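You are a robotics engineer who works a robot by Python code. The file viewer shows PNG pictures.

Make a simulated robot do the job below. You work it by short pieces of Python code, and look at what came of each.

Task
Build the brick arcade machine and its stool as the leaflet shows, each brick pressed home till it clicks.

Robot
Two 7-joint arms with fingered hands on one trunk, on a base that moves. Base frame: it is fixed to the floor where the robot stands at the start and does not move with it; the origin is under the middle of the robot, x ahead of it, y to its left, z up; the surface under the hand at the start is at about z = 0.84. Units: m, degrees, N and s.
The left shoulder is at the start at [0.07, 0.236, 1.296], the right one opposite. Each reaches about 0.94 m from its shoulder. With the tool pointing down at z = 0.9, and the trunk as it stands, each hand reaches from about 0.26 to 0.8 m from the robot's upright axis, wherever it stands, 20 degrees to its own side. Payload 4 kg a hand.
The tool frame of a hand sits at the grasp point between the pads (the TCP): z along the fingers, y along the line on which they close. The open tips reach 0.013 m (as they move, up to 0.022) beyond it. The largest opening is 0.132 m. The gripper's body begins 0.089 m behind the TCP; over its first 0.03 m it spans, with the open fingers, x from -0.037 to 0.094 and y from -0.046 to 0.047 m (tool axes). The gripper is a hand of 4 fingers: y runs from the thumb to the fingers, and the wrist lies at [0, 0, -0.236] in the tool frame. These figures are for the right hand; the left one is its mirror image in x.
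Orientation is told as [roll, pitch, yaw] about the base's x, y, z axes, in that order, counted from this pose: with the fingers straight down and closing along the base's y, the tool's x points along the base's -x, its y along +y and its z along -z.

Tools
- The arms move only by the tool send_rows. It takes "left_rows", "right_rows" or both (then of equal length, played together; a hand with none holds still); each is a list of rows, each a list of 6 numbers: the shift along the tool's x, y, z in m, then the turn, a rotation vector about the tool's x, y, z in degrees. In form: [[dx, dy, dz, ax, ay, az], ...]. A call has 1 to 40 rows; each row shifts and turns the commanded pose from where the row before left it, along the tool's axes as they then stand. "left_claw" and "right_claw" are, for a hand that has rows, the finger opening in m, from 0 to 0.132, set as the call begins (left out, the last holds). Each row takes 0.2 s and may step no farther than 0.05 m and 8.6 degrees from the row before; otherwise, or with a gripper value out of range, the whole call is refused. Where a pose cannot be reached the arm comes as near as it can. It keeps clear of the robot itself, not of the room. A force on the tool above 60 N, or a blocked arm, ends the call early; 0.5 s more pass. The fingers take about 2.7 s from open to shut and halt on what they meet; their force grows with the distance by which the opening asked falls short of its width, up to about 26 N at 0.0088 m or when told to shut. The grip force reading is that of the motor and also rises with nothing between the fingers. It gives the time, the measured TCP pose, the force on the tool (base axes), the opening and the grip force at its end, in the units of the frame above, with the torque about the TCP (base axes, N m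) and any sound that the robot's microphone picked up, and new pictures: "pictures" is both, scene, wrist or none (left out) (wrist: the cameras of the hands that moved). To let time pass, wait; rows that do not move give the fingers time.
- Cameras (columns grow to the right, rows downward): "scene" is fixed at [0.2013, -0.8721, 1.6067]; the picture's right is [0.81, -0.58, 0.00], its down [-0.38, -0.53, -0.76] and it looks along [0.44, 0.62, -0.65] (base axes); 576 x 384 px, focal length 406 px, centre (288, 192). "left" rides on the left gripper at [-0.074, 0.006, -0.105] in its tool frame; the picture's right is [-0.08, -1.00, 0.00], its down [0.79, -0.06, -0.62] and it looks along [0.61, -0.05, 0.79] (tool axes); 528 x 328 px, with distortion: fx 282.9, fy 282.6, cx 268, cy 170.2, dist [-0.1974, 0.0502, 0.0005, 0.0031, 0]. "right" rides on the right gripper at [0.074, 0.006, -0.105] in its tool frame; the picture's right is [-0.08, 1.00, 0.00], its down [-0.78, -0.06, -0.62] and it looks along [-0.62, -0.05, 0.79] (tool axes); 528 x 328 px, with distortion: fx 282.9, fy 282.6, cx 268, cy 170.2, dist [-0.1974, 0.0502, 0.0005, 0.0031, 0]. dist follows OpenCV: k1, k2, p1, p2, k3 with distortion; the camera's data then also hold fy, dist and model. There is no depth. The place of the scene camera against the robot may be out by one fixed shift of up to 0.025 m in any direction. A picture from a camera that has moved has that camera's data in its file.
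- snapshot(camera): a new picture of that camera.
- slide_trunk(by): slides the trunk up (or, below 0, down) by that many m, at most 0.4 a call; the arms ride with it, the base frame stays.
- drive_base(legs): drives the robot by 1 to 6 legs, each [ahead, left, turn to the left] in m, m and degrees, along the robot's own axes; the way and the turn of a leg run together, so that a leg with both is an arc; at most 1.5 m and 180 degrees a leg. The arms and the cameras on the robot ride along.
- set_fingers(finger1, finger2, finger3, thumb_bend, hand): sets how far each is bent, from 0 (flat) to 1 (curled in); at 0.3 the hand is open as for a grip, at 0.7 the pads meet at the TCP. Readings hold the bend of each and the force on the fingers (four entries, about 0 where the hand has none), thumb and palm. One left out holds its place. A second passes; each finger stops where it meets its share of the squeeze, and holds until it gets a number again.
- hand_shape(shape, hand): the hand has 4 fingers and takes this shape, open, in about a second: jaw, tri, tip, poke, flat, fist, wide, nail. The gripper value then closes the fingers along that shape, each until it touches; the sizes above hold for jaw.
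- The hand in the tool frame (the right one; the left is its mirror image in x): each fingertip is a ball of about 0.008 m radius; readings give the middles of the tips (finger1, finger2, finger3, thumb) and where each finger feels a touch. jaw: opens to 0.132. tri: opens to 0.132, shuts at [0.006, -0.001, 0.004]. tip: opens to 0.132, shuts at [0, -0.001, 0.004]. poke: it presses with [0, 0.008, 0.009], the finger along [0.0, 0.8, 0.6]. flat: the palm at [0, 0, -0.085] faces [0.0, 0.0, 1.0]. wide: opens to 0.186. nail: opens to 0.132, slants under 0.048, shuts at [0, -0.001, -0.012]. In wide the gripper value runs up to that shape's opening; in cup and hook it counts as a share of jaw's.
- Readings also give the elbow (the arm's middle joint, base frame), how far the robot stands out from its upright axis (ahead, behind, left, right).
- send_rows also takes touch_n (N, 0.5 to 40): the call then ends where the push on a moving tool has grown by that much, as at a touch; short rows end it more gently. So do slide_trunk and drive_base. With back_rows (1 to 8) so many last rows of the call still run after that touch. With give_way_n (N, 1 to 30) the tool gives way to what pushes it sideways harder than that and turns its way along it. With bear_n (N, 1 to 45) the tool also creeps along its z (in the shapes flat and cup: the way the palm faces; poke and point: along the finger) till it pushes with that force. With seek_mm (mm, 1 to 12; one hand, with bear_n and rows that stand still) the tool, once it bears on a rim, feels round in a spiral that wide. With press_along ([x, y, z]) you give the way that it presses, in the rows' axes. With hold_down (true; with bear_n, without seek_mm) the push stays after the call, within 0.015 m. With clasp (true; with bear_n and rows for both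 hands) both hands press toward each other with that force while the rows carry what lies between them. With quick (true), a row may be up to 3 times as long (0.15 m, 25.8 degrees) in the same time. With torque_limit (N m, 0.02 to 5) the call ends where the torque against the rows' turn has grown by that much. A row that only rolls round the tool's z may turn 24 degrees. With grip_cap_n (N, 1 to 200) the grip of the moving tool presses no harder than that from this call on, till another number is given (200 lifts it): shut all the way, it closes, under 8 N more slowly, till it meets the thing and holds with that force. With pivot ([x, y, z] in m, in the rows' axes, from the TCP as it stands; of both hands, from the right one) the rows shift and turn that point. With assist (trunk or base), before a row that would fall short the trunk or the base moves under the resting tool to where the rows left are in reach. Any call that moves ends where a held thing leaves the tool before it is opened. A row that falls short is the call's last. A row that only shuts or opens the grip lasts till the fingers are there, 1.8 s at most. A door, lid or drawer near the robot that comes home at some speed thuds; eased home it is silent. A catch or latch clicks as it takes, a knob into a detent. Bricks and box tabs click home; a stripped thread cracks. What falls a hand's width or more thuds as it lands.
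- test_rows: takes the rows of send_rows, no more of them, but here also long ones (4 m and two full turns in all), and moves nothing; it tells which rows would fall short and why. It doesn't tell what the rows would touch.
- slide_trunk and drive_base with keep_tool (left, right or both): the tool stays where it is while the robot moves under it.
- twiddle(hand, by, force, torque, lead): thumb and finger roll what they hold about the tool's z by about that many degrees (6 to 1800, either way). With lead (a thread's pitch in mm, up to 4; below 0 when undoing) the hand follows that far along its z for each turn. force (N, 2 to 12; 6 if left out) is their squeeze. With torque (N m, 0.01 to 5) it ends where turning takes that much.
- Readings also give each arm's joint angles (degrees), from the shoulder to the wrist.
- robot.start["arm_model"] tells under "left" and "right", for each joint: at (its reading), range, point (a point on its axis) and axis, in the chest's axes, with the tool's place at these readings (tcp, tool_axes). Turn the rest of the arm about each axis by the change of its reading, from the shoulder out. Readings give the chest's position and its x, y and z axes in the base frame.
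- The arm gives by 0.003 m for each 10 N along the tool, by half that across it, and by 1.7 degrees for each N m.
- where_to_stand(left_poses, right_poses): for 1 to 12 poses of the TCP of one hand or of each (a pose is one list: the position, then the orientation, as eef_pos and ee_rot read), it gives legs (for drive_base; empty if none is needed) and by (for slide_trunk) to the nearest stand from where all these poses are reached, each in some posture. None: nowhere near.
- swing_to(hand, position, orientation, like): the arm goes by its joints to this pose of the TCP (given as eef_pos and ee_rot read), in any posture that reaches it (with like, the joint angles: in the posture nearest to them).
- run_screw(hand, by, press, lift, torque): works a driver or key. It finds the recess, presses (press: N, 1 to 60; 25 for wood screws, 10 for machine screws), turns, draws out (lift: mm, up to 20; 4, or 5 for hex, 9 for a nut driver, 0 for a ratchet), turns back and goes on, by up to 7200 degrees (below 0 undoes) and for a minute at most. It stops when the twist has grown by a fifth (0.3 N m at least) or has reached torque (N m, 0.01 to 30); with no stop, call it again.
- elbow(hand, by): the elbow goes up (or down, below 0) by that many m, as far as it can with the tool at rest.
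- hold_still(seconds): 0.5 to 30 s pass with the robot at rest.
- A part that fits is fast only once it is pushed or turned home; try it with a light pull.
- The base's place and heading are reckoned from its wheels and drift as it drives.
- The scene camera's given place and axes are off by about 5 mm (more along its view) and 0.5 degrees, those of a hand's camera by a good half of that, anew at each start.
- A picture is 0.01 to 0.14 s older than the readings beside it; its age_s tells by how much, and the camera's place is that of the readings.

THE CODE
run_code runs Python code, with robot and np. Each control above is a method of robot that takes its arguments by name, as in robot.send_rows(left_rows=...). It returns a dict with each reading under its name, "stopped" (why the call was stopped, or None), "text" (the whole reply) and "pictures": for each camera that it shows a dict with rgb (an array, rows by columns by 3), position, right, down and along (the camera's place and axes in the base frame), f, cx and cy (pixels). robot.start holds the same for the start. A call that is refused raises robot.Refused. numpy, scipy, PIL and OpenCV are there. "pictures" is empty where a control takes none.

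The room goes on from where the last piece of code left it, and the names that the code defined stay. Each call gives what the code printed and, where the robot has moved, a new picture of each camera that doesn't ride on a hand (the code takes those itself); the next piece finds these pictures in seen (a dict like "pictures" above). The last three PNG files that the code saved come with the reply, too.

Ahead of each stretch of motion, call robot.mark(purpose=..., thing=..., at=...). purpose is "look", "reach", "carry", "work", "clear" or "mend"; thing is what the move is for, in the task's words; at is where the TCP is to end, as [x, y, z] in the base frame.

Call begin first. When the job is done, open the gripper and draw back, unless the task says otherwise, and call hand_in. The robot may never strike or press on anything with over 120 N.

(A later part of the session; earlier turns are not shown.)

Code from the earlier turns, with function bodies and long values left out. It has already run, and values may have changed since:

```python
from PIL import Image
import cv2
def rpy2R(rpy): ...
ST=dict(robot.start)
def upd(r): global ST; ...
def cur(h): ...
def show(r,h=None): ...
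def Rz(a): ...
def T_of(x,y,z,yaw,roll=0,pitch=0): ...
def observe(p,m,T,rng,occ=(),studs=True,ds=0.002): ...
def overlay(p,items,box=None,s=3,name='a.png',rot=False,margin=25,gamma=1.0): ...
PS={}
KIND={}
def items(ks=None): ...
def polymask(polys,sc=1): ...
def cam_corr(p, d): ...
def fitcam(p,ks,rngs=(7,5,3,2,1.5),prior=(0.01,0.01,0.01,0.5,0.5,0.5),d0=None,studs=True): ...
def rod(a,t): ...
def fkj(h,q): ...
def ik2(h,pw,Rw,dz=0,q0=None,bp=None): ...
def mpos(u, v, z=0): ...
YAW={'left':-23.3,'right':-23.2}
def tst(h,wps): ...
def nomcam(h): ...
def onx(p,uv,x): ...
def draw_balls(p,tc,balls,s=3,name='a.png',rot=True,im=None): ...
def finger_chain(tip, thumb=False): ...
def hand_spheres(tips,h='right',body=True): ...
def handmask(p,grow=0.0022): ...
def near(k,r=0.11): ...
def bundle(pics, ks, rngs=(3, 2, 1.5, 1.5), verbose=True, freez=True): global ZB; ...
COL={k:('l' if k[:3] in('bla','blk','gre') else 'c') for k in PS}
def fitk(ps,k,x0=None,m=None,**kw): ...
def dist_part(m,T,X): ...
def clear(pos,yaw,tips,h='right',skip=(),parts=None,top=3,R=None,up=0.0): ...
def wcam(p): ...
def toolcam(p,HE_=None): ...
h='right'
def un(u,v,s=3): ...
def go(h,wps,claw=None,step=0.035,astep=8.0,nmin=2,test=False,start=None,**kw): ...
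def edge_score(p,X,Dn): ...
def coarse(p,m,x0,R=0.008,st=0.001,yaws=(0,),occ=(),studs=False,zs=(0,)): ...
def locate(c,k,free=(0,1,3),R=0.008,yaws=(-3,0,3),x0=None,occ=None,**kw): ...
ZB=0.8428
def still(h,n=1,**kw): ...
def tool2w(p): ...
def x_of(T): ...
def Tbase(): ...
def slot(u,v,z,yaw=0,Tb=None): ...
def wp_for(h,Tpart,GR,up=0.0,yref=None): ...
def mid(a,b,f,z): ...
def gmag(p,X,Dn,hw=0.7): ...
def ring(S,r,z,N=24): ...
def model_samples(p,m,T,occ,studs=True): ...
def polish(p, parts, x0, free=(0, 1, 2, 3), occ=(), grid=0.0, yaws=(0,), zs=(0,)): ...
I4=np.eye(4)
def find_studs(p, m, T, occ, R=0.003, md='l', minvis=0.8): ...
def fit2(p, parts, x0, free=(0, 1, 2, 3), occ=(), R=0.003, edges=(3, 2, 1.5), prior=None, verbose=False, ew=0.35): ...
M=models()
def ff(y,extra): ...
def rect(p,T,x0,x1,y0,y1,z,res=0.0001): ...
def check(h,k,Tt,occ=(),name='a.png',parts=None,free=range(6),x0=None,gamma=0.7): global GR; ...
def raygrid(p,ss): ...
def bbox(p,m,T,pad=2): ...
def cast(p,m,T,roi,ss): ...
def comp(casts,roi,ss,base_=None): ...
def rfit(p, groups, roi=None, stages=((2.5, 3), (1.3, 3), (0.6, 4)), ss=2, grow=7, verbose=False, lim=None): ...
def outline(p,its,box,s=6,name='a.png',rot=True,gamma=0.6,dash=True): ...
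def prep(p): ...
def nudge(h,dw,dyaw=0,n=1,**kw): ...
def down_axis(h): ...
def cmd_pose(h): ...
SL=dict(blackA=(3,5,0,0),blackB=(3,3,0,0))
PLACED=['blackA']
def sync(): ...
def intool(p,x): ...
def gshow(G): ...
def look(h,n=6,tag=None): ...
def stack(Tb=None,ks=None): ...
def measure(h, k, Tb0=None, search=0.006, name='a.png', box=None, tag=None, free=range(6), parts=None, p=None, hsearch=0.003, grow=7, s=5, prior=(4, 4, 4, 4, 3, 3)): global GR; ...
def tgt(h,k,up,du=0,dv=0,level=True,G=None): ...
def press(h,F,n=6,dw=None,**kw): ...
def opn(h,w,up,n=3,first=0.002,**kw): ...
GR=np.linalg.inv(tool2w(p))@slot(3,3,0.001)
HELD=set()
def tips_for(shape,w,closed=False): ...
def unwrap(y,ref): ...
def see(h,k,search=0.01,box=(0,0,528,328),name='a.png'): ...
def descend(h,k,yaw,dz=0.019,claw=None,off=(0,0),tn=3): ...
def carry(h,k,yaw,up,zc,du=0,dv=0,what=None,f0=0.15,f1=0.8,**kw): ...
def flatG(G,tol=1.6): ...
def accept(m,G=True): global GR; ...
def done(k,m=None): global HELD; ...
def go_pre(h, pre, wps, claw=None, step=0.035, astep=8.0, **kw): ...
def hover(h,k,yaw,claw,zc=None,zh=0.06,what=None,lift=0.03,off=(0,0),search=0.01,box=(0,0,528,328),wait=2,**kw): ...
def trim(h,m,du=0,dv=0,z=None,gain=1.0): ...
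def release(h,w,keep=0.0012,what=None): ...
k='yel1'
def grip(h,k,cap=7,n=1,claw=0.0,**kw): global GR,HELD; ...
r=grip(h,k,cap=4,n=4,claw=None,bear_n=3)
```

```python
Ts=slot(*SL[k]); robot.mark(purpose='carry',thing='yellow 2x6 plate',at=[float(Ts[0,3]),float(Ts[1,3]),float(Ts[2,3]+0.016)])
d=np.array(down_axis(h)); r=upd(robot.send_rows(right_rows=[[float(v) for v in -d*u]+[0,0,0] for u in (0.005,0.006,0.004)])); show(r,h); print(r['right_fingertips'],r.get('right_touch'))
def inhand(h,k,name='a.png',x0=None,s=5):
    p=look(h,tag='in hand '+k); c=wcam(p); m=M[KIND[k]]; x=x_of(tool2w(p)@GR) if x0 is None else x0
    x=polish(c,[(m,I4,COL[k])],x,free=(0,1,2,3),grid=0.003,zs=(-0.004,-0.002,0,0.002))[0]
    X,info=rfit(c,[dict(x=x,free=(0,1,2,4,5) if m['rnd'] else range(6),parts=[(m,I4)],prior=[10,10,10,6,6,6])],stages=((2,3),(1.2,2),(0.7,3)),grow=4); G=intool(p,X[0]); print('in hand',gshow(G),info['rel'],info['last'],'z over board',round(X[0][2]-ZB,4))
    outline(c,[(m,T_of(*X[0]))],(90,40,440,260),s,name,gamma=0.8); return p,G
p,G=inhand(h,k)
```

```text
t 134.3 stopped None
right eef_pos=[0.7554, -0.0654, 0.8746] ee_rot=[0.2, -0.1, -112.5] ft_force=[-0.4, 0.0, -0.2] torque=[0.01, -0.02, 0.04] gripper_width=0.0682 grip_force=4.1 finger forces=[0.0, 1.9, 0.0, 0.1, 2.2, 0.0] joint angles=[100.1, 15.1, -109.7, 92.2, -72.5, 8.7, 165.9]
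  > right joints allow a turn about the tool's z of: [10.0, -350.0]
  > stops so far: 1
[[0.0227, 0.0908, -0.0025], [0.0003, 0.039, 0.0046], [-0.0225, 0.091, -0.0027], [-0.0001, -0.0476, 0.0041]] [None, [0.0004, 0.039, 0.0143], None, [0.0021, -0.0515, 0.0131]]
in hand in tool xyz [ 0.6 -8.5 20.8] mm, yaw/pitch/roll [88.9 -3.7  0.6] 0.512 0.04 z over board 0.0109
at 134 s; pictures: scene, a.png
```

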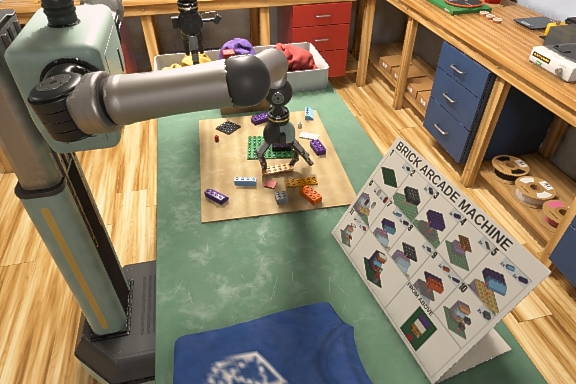

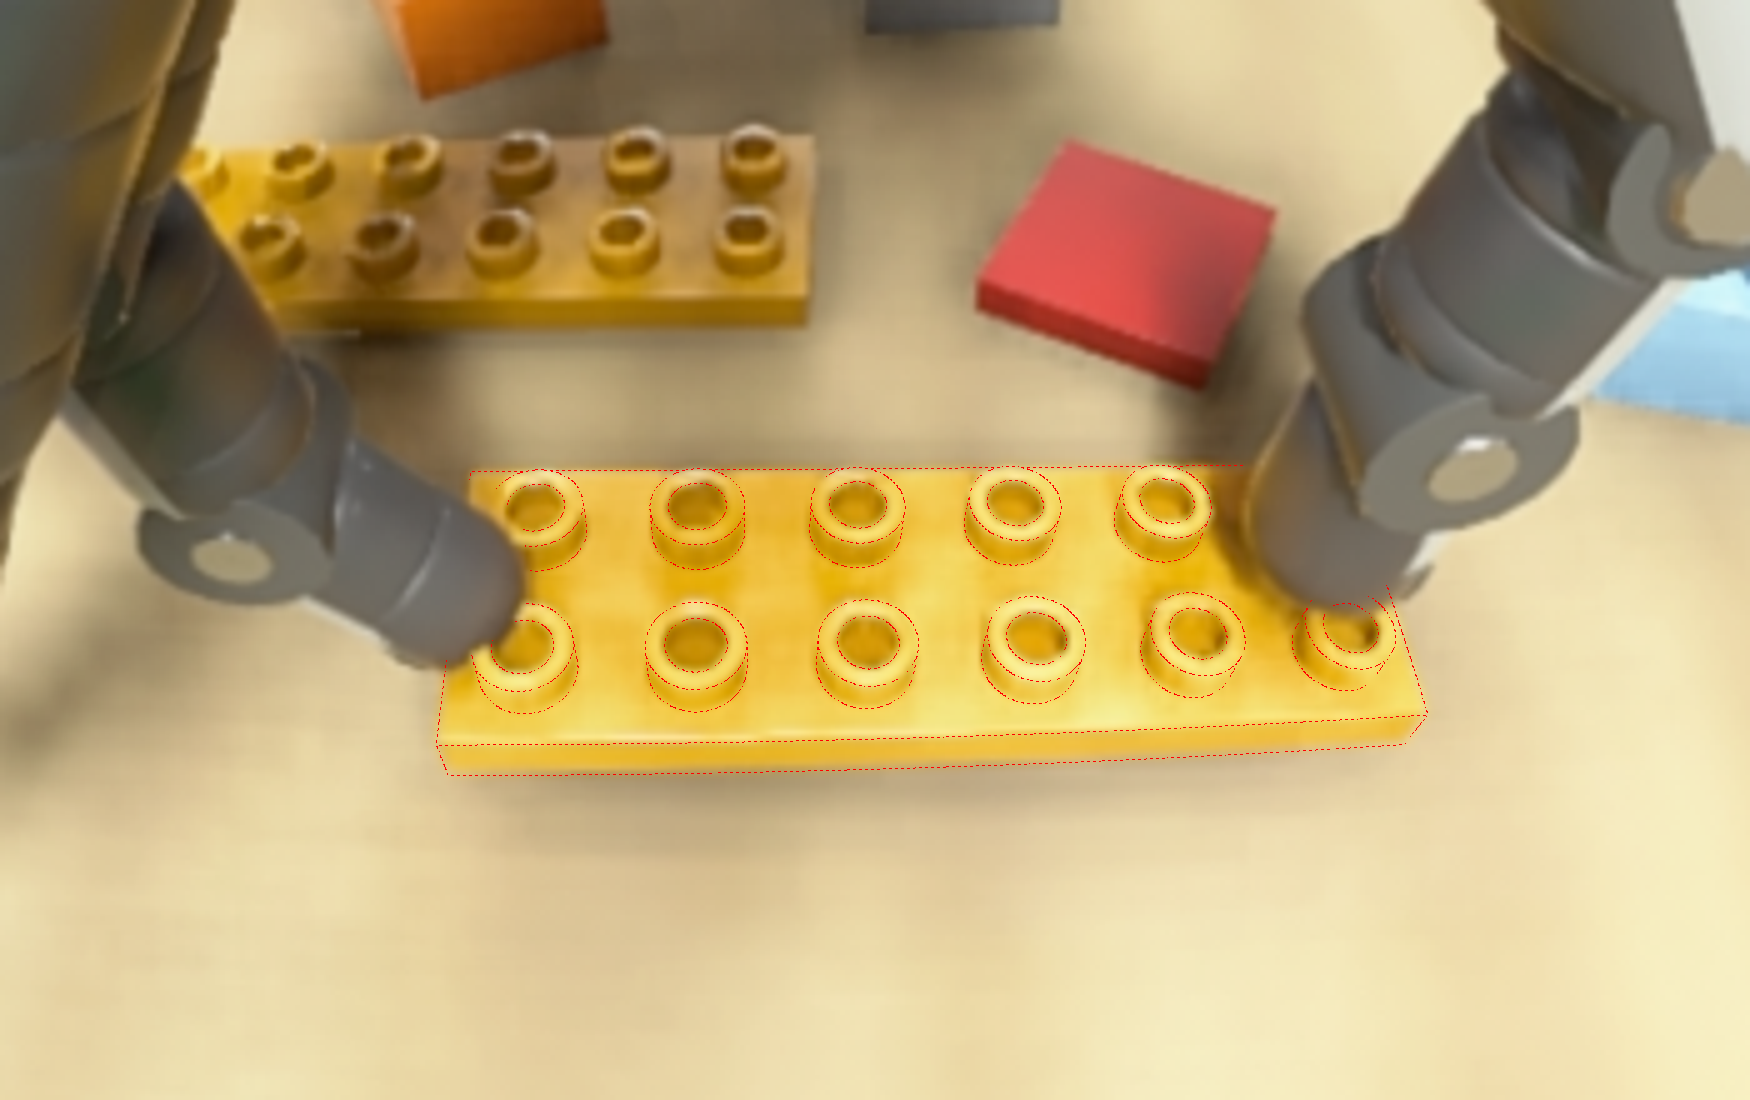

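```python
GR=G; pa=p
r=upd(robot.hold_still(seconds=2)); show(r,h); print(r['right_fingertips'],r.get('right_touch'))
p,G=inhand(h,k,name=None)
g=[cv2.cvtColor(q['rgb'],cv2.COLOR_RGB2GRAY).astype(np.float32) for q in (pa,p)]
for b in [(160,110,230,170),(280,105,350,170)]:
    a0,a1=[x[b[1]:b[3],b[0]:b[2]] for x in g]; w_=np.eye(2,3,dtype=np.float32); print(cv2.findTransformECC(a0,a1,w_,cv2.MOTION_TRANSLATION)[1][:,2])
Image.fromarray(np.hstack([np.array(Image.fromarray((255*(p['rgb']/255.)**0.7).astype(np.uint8)).crop(b).rotate(180).resize((800,800),Image.BICUBIC)) for b in [(320,105,390,175),(140,115,210,185)]])).save('a.png')
```

```text
t 136.3 stopped None
right eef_pos=[0.7555, -0.0654, 0.8746] ee_rot=[0.2, -0.1, -112.5] ft_force=[-0.1, 0.6, 0.4] torque=[-0.02, 0.0, 0.0] gripper_width=0.0682 grip_force=3.6 finger forces=[0.0, 1.8, 0.0, 0.0, 2.1, 0.0] joint angles=[100.1, 15.1, -109.8, 92.2, -72.5, 8.7, 165.9]
  > stops so far: 1
[[0.0236, 0.0897, -0.0023], [0.0003, 0.039, 0.0046], [-0.0225, 0.091, -0.0027], [-0.0001, -0.0476, 0.0041]] [None, [0.0019, 0.0391, 0.014], None, [0.0018, -0.0517, 0.0133]]
in hand in tool xyz [ 0.6 -8.5 20.8] mm, yaw/pitch/roll [88.9 -3.8  0.6] 0.513 0.03 z over board 0.0109
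[0.0602 0.0075]
[0.0073 0.0113]
at 136 s; pictures: scene, a.png
```

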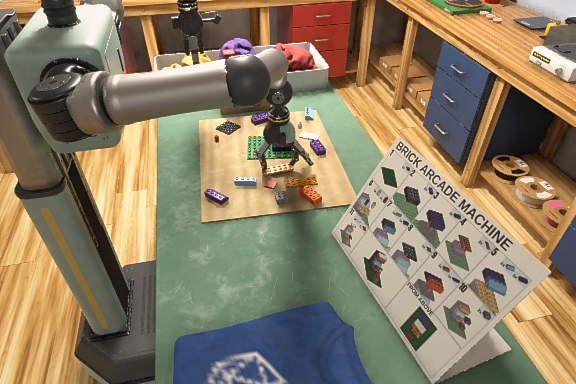

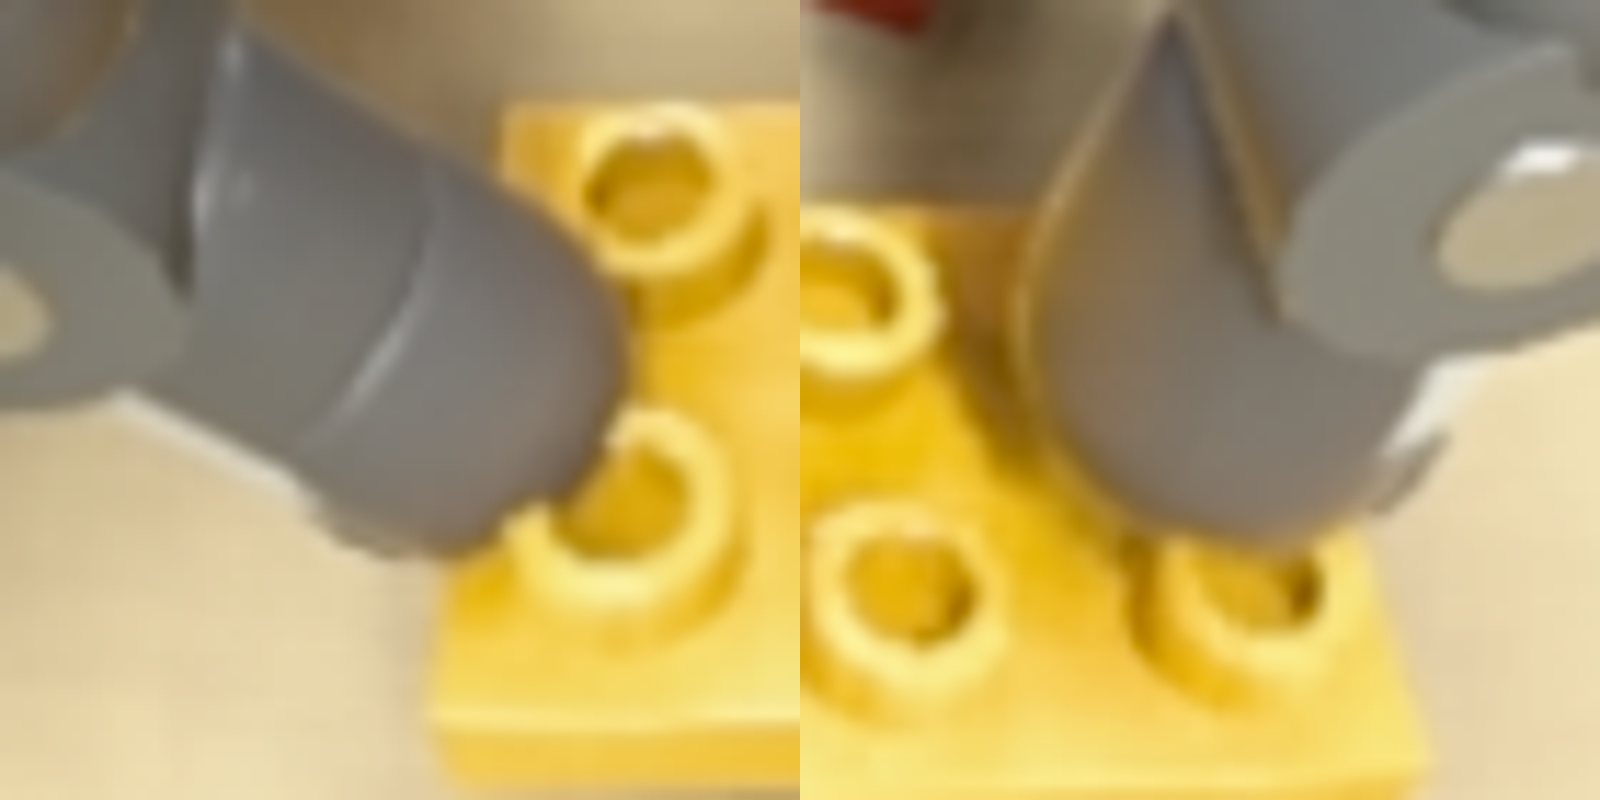

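```python
import inspect
print(cur('right'), HELD, PLACED)
s=robot.snapshot(camera='scene')
from PIL import Image
Image.fromarray(s['pictures']['scene']['rgb']).resize((1152,768),Image.LANCZOS).save('/tmp/a_scene.png')
s2=robot.snapshot(camera='right')
Image.fromarray(s2['pictures']['right']['rgb'][::-1,::-1]).resize((1056,656),Image.LANCZOS).save('/tmp/a_right.png')
```

```text
(array([ 0.7555, -0.0654,  0.8746]), array([[ 0.3827,  0.9239,  0.0026],
       [ 0.9239, -0.3827, -0.0029],
       [-0.0017,  0.0035, -1.    ]])) {'yel1'} ['blackA', 'blackB', 'pur2', 'pur1']
at 136 s; pictures: a_scene.png, a_right.png
```

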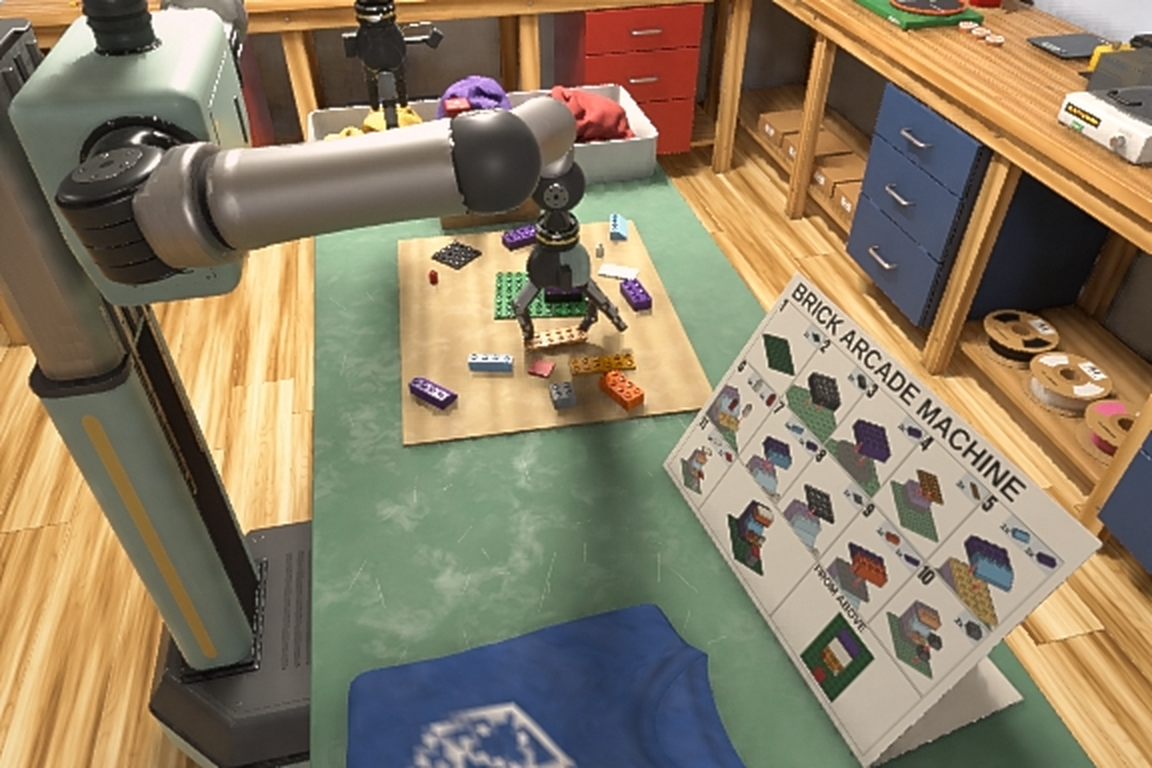

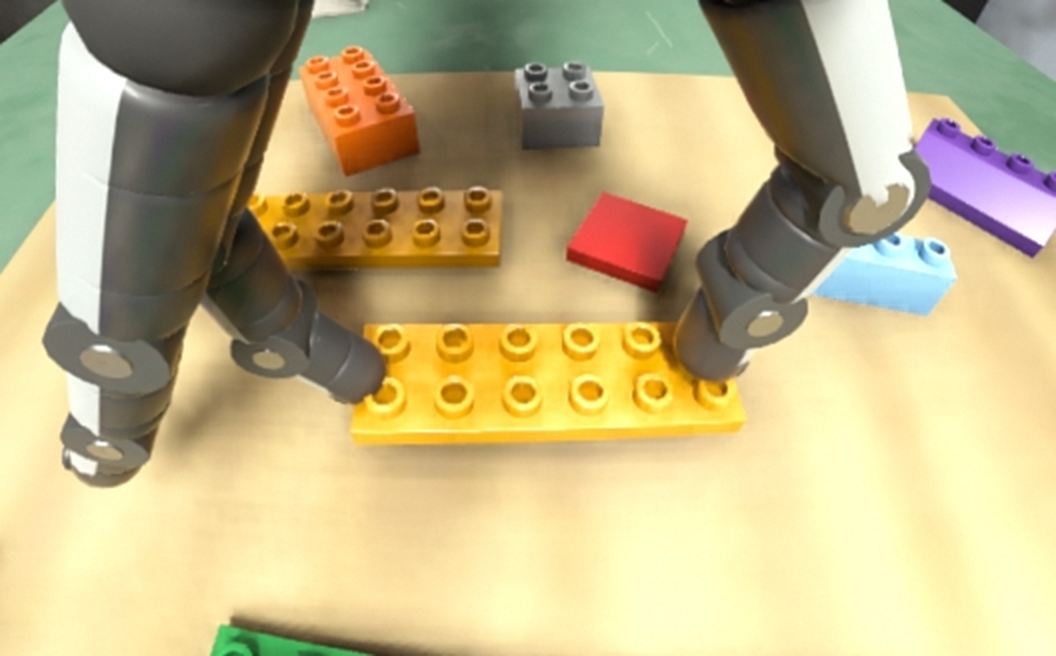

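```python
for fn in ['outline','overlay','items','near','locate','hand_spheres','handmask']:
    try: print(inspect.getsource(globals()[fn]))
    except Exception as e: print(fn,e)
print({k:v for k,v in ST.items() if k!='text'})
print(gshow(GR), YAW)
```

```text
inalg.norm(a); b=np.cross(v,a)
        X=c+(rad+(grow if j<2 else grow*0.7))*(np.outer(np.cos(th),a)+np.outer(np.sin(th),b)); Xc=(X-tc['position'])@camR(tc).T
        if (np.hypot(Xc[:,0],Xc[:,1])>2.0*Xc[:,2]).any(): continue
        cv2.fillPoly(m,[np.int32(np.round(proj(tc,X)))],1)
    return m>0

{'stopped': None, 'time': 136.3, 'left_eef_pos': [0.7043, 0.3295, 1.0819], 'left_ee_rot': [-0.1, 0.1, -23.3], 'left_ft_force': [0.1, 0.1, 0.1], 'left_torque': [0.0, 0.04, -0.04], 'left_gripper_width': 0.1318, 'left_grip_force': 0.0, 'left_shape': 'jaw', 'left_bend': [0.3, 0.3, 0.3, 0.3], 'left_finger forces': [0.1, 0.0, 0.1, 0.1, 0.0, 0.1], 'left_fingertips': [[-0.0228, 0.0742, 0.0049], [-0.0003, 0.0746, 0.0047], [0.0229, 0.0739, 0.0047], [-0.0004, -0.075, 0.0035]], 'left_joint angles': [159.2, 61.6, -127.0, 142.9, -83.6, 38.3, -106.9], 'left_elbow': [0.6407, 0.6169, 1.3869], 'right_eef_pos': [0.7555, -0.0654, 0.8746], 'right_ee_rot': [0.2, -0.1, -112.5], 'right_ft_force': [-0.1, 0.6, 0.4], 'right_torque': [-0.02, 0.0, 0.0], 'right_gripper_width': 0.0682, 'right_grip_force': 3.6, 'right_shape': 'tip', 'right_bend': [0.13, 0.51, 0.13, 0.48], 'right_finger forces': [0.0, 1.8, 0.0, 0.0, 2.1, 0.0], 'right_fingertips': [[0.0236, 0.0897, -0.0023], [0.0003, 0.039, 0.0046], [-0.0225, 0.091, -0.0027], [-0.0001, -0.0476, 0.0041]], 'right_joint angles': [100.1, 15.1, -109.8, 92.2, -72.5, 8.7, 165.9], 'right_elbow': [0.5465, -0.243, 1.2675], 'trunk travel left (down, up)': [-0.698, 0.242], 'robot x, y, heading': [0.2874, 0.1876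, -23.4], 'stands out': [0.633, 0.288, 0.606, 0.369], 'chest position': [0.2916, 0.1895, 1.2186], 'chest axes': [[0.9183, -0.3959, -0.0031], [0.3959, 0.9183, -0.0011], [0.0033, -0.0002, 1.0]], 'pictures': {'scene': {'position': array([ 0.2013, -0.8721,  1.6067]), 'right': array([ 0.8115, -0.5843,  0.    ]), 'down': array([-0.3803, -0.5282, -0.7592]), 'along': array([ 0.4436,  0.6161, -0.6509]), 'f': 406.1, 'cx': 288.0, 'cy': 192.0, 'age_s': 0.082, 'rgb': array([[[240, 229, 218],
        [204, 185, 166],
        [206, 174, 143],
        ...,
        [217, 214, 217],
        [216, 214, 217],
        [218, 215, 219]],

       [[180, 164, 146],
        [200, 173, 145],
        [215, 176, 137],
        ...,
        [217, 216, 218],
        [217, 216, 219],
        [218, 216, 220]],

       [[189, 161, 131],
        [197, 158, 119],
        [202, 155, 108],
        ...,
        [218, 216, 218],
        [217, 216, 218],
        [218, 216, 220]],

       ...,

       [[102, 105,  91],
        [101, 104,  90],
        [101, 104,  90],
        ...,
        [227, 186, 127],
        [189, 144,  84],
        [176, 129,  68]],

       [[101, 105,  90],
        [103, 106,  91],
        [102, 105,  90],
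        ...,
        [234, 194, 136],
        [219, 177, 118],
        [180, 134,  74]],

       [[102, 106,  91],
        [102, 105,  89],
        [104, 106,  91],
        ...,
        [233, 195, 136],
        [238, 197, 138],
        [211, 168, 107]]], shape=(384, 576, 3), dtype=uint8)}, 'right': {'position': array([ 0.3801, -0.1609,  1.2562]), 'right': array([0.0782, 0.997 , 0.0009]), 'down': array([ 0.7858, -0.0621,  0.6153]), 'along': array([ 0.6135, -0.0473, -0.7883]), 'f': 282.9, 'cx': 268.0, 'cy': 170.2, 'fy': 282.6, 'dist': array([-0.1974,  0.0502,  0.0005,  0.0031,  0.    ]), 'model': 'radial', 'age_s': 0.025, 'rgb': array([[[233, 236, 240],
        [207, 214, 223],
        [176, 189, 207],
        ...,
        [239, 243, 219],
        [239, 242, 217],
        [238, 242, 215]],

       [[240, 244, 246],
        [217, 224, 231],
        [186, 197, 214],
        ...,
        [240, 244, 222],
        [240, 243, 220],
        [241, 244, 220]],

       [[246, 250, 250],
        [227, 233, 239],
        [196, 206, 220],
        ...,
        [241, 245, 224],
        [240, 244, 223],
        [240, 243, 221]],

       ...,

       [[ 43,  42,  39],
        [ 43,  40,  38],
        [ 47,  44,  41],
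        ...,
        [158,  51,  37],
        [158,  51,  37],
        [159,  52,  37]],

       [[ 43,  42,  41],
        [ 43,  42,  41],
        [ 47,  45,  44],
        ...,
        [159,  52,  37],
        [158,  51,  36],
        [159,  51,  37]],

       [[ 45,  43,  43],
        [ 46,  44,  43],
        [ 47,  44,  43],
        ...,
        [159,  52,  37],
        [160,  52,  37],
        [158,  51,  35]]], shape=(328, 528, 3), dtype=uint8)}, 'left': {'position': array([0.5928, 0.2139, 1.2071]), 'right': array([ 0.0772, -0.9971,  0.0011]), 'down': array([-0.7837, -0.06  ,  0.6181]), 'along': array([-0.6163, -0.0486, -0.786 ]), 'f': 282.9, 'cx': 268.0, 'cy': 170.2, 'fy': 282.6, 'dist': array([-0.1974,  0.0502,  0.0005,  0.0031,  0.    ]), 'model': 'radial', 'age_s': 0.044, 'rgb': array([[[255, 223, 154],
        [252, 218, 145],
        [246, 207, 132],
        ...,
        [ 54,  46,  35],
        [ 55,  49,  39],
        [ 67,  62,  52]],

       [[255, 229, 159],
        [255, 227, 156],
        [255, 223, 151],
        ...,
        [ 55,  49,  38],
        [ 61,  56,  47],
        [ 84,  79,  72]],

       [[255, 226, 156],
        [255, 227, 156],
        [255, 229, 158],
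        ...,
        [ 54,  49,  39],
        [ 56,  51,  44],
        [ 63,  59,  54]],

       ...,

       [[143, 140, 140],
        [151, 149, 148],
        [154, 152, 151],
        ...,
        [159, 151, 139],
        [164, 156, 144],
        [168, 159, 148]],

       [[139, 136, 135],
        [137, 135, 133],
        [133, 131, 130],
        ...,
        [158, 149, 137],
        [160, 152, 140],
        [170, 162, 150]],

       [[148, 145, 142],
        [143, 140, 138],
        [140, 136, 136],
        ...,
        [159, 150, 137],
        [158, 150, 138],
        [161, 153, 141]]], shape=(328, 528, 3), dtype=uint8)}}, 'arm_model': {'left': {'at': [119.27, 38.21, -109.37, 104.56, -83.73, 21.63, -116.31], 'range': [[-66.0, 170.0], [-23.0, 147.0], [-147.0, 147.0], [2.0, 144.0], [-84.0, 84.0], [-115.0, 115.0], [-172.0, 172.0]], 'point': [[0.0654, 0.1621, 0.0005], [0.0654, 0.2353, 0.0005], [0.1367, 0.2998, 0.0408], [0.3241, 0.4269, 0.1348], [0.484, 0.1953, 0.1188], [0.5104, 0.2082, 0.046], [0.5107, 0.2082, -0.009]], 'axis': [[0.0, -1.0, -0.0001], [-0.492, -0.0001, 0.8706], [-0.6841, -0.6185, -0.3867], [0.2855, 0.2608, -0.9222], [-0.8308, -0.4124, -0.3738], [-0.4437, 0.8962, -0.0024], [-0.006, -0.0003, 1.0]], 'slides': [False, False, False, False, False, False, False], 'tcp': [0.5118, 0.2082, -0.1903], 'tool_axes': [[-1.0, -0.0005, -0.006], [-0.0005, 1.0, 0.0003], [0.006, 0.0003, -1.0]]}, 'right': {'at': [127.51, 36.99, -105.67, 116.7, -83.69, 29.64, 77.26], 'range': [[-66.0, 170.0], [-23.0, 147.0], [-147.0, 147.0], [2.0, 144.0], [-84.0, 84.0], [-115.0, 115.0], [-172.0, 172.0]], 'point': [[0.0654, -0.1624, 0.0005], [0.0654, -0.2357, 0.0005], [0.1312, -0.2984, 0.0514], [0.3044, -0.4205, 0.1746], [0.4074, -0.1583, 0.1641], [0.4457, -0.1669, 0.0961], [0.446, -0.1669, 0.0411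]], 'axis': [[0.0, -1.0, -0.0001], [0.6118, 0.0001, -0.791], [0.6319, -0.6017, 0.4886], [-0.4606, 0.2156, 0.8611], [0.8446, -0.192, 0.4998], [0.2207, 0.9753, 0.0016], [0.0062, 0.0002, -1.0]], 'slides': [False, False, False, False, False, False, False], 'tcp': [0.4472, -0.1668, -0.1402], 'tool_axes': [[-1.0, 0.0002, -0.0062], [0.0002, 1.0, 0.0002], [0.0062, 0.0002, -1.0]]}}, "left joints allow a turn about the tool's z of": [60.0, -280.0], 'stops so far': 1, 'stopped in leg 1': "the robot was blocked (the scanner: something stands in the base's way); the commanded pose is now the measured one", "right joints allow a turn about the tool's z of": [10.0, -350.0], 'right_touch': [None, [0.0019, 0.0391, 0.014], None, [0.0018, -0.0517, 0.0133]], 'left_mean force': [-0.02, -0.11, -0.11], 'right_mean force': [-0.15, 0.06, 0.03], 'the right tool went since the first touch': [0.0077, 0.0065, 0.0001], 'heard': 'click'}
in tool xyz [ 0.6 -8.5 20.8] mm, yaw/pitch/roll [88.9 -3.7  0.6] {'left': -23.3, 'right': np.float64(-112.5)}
at 136 s; pictures: none, as the robot has not moved
```

```python
def carry(h,k,yaw,up,zc,du=0,dv=0,what=None,f0=0.15,f1=0.8,tilt=False,rise=0.025,dry=False,**kw):
    Ts=slot(*SL[k]).copy(); Ts[:3,3]+=Rz(PS['base'][3])@[du,dv,0]; m=M[KIND[k]]; py=x_of(np.block([[rpy2R([0,0,yaw]),np.zeros((3,1))],[np.zeros((1,3)),1]])@GR)[3]
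    per=360 if m['slope'] else (90 if m['nx']==m['ny'] else 180); dy=(py-x_of(Ts)[3]+180)%360-180
    Ts=Ts@T_of(0,0,0,dy if m['rnd'] else per*np.round(dy/per)); w=np.array(wp_for(h,Ts,GR,up,yaw))
    if not tilt: w[4:]=0
    a=np.r_[cur(h)[0],YAW[h],0,0]; print('to',w); assert abs(w[3]-yaw)<15
    wps=[mid(a,w,0.0,a[2]+rise),mid(a,w,f0,zc),mid(a,w,f1,zc),mid(a,w,0.99,w[2]+min(0.015,(zc-w[2])*0.6)),w]
    if dry: return go(h,wps,step=0.03,test=True)
    robot.mark(purpose='carry',thing=what or k,at=[float(w[0]),float(w[1]),float(w[2]-up)])
    r=go(h,wps,step=0.03,**kw); show(r,h); print(r[h+'_fingertips']); return r
h='right';k='yel1'
r=carry(h,k,57,0.014,0.95,tilt=True,dry=True)
```

```text
to [ 0.8207  0.066   0.9249 57.8277 -3.7547 -0.5794]
24 rows; every row is in reach
right fingertips at the last pose, as now bent (base frame): [[0.732, 0.096, 0.92], [0.788, 0.088, 0.917], [0.756, 0.135, 0.922], [0.86, 0.042, 0.924]]
at 136 s; pictures: scene
```

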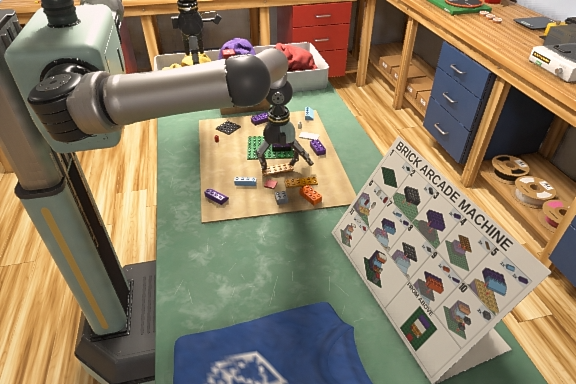

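```python
r=carry(h,k,57,0.014,0.95,tilt=True,what='yellow 2x6 plate (left)')
if not r['stopped']:
    m=measure(h,k,box=(80,0,450,280),s=4)
```

```text
to [ 0.8207  0.066   0.9249 57.8277 -3.7547 -0.5794]
t 141.6 stopped None
right eef_pos=[0.8199, 0.0671, 0.9265] ee_rot=[-3.6, -1.1, 57.6] ft_force=[0.2, -0.2, -1.1] torque=[-0.02, 0.0, -0.01] gripper_width=0.0681 grip_force=3.8 finger forces=[0.0, 1.8, 0.0, 0.0, 2.2, 0.0] joint angles=[117.3, -11.3, -125.6, 80.6, -52.4, 28.8, 13.6]
  > right joints allow a turn about the tool's z of: [170.0, -90.0]
  > stops so far: 1
[[0.0236, 0.0897, -0.0023], [0.0003, 0.039, 0.0046], [-0.0225, 0.091, -0.0027], [-0.0001, -0.0476, 0.0041]]
base [  0.8064   0.0552   0.8454 -33.1439   0.       0.    ] moved [-0.3 -0.6 -0.5] 0.08 0.613 0.04
held in tool xyz [ 0.7 -8.4 20.9] mm, yaw/pitch/roll [88.7 -3.9  1.4]  vs slot (u back+, v left+, z) mm [-1.5  1.2 16. ] yaw/roll/pitch [-0.6  0.3 -0.3]
at 142 s; pictures: scene, a.png
```

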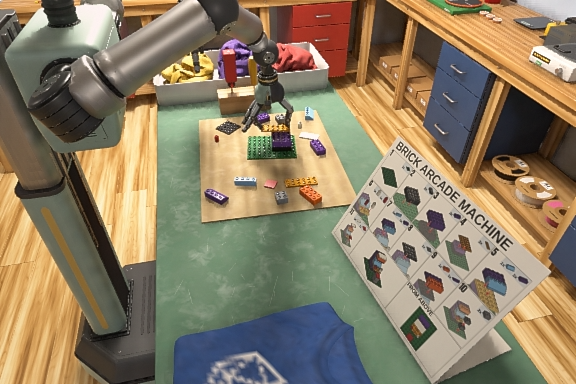

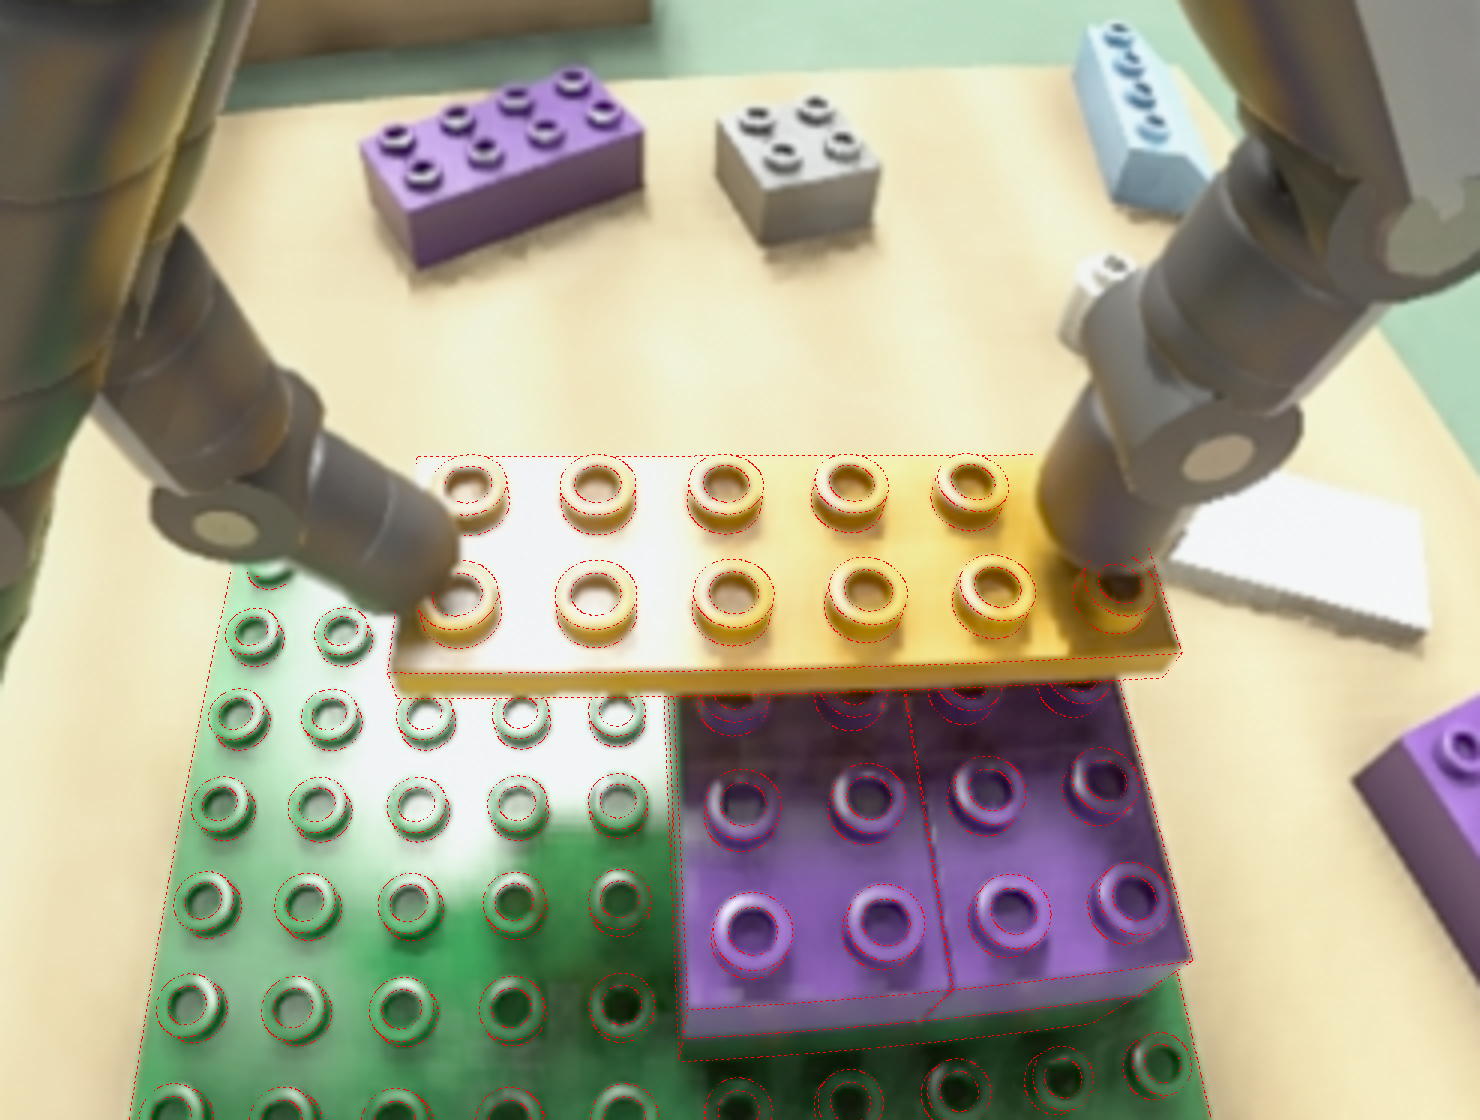

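```python
accept(m); r=trim(h,m,z=0.0065)
m=measure(h,k,search=0,hsearch=0,box=(80,0,450,280),s=4)
```

```text
t 142.2 stopped None
right eef_pos=[0.8215, 0.065, 0.9176] ee_rot=[-3.8, -1.1, 58.2] ft_force=[-0.3, 0.1, -0.5] torque=[0.0, 0.01, -0.04] gripper_width=0.0681 grip_force=4.3 finger forces=[0.0, 1.8, 0.0, 0.0, 2.2, 0.1] joint angles=[115.4, -11.0, -124.7, 80.2, -54.0, 26.8, 12.0]
  > right joints allow a turn about the tool's z of: [170.0, -90.0]
  > stops so far: 1
base [  0.8075   0.0546   0.8465 -33.2139   0.       0.    ] moved [ 1.1 -0.5  1. ] -0.07 0.609 0.03
held in tool xyz [ 0.7 -8.4 20.9] mm, yaw/pitch/roll [88.6 -3.8  1.4]  vs slot (u back+, v left+, z) mm [-0.2  0.3  6.1] yaw/roll/pitch [ 0.1  0.2 -0.1]
at 142 s; pictures: scene, a.png
```

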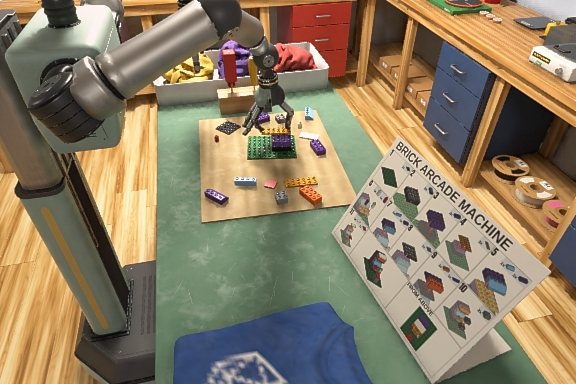

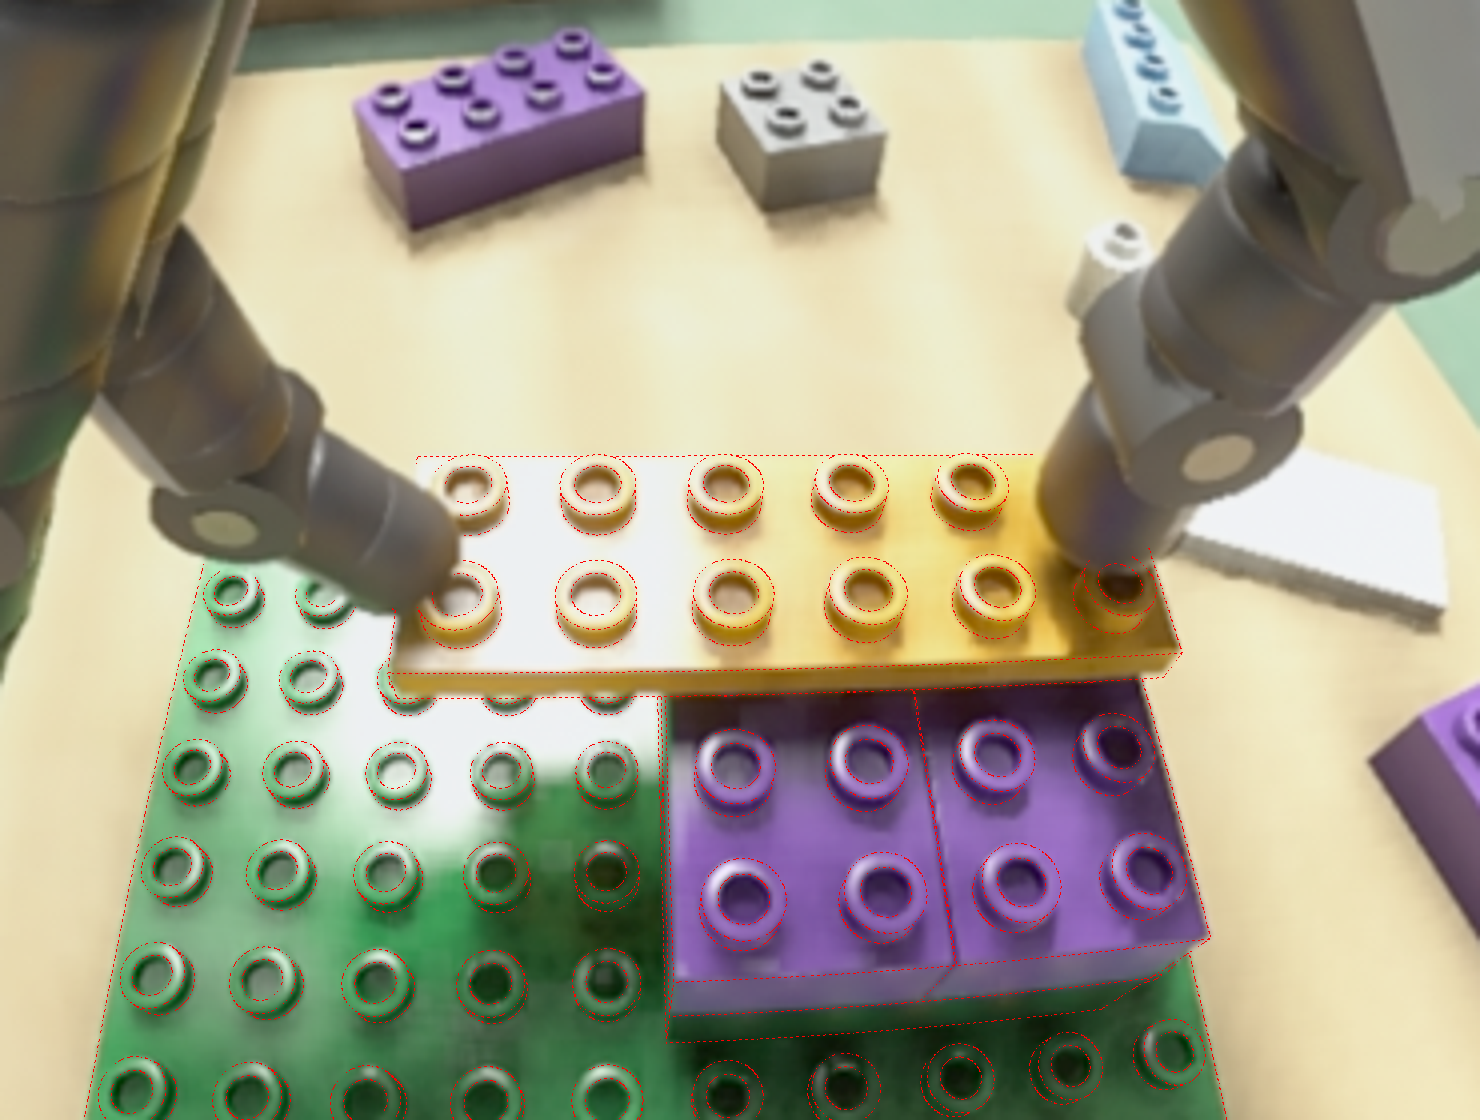

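```python
accept(m); robot.mark(purpose='carry',thing='yellow 2x6 plate (left)',at=[0.8215,0.065,0.9145])
r=trim(h,m,z=0.0028)
m=measure(h,k,search=0,hsearch=0,box=(80,0,450,280),s=4)
```

```text
t 142.7 stopped None
right eef_pos=[0.8224, 0.0665, 0.9136] ee_rot=[-3.9, -1.0, 58.0] ft_force=[0.7, 1.1, 2.1] torque=[-0.02, -0.06, -0.02] gripper_width=0.068 grip_force=3.9 finger forces=[0.0, 2.6, 0.0, 0.0, 3.6, 0.0] joint angles=[115.0, -11.1, -124.9, 80.0, -53.8, 26.5, 11.9]
  > right joints allow a turn about the tool's z of: [170.0, -90.0]
  > stops so far: 1
base [  0.8083   0.0562   0.8455 -33.2296   0.       0.    ] moved [ 0.7  1.5 -0.9] -0.02 0.605 0.04
held in tool xyz [ 1.  -8.5 20.4] mm, yaw/pitch/roll [88.7 -3.5  2. ]  vs slot (u back+, v left+, z) mm [ 0.  -0.   3.5] yaw/roll/pitch [-0.1  0.9  0.4]
at 143 s; pictures: scene, a.png
```

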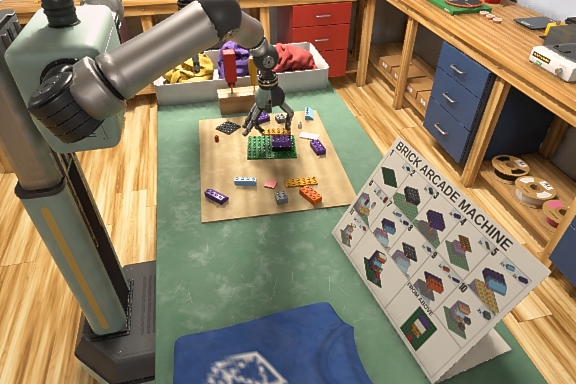

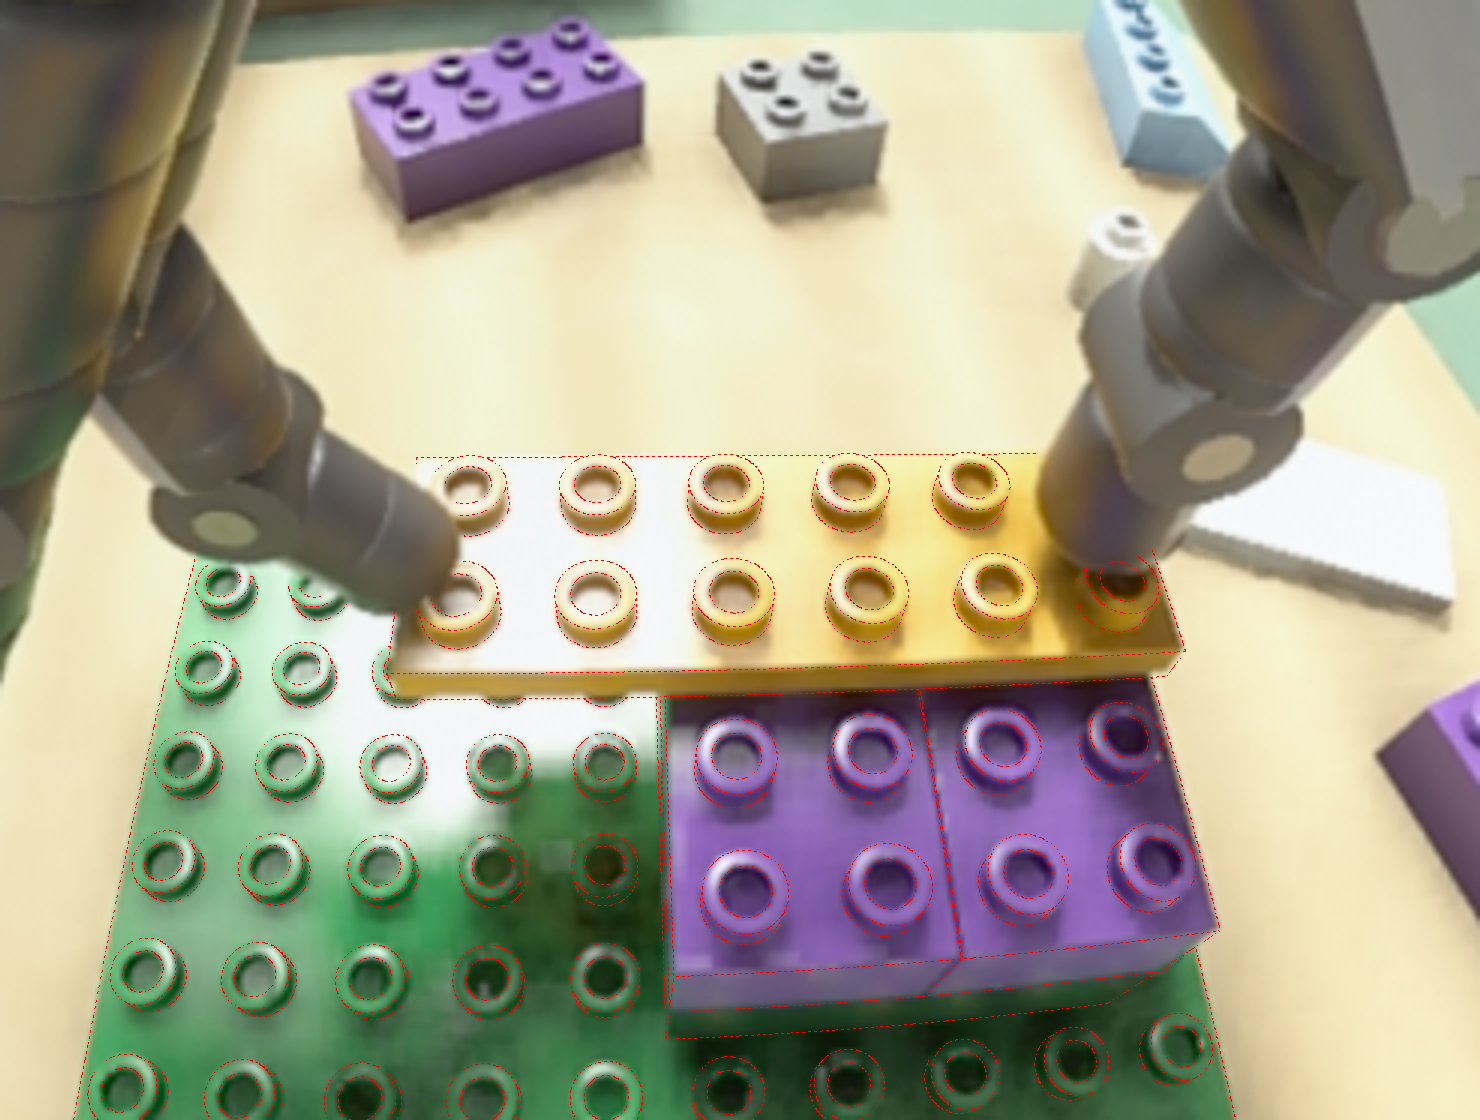

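```python
accept(m); robot.mark(purpose='work',thing='yellow 2x6 plate (left)',at=[0.835,0.057,0.915])
r=still(h,1,claw=0.095); show(r,h); print(r[h+'_fingertips'])
m=measure(h,k,search=0,hsearch=0.002,box=(80,0,450,280),s=4)
```

```text
t 143.9 stopped None
right eef_pos=[0.8224, 0.064, 0.9116] ee_rot=[-4.0, -0.9, 58.2] ft_force=[0.6, 0.6, 0.6] torque=[-0.04, -0.02, -0.01] gripper_width=0.0962 grip_force=0.1 finger forces=[0.1, 0.1, 0.1, 0.1, 0.6, 0.0] joint angles=[115.0, -11.1, -125.0, 80.0, -53.8, 26.4, 11.9]
  > right joints allow a turn about the tool's z of: [170.0, -90.0]
  > stops so far: 1
[[0.0226, 0.1007, -0.0115], [0.0, 0.0559, 0.0064], [-0.0234, 0.1034, -0.0123], [0.0001, -0.0601, 0.0037]]
base [  0.8056   0.0571   0.8462 -32.851    0.       0.    ] moved [-2.6  1.   0.6] 0.38 0.815 0.18
held in tool xyz [-0.5 -4.1 19.4] mm, yaw/pitch/roll [87.3 -3.5  1.8]  vs slot (u back+, v left+, z) mm [-0.2 -0.3  1.6] yaw/roll/pitch [-1.6  0.7  0.5]
at 144 s; pictures: scene, a.png
```

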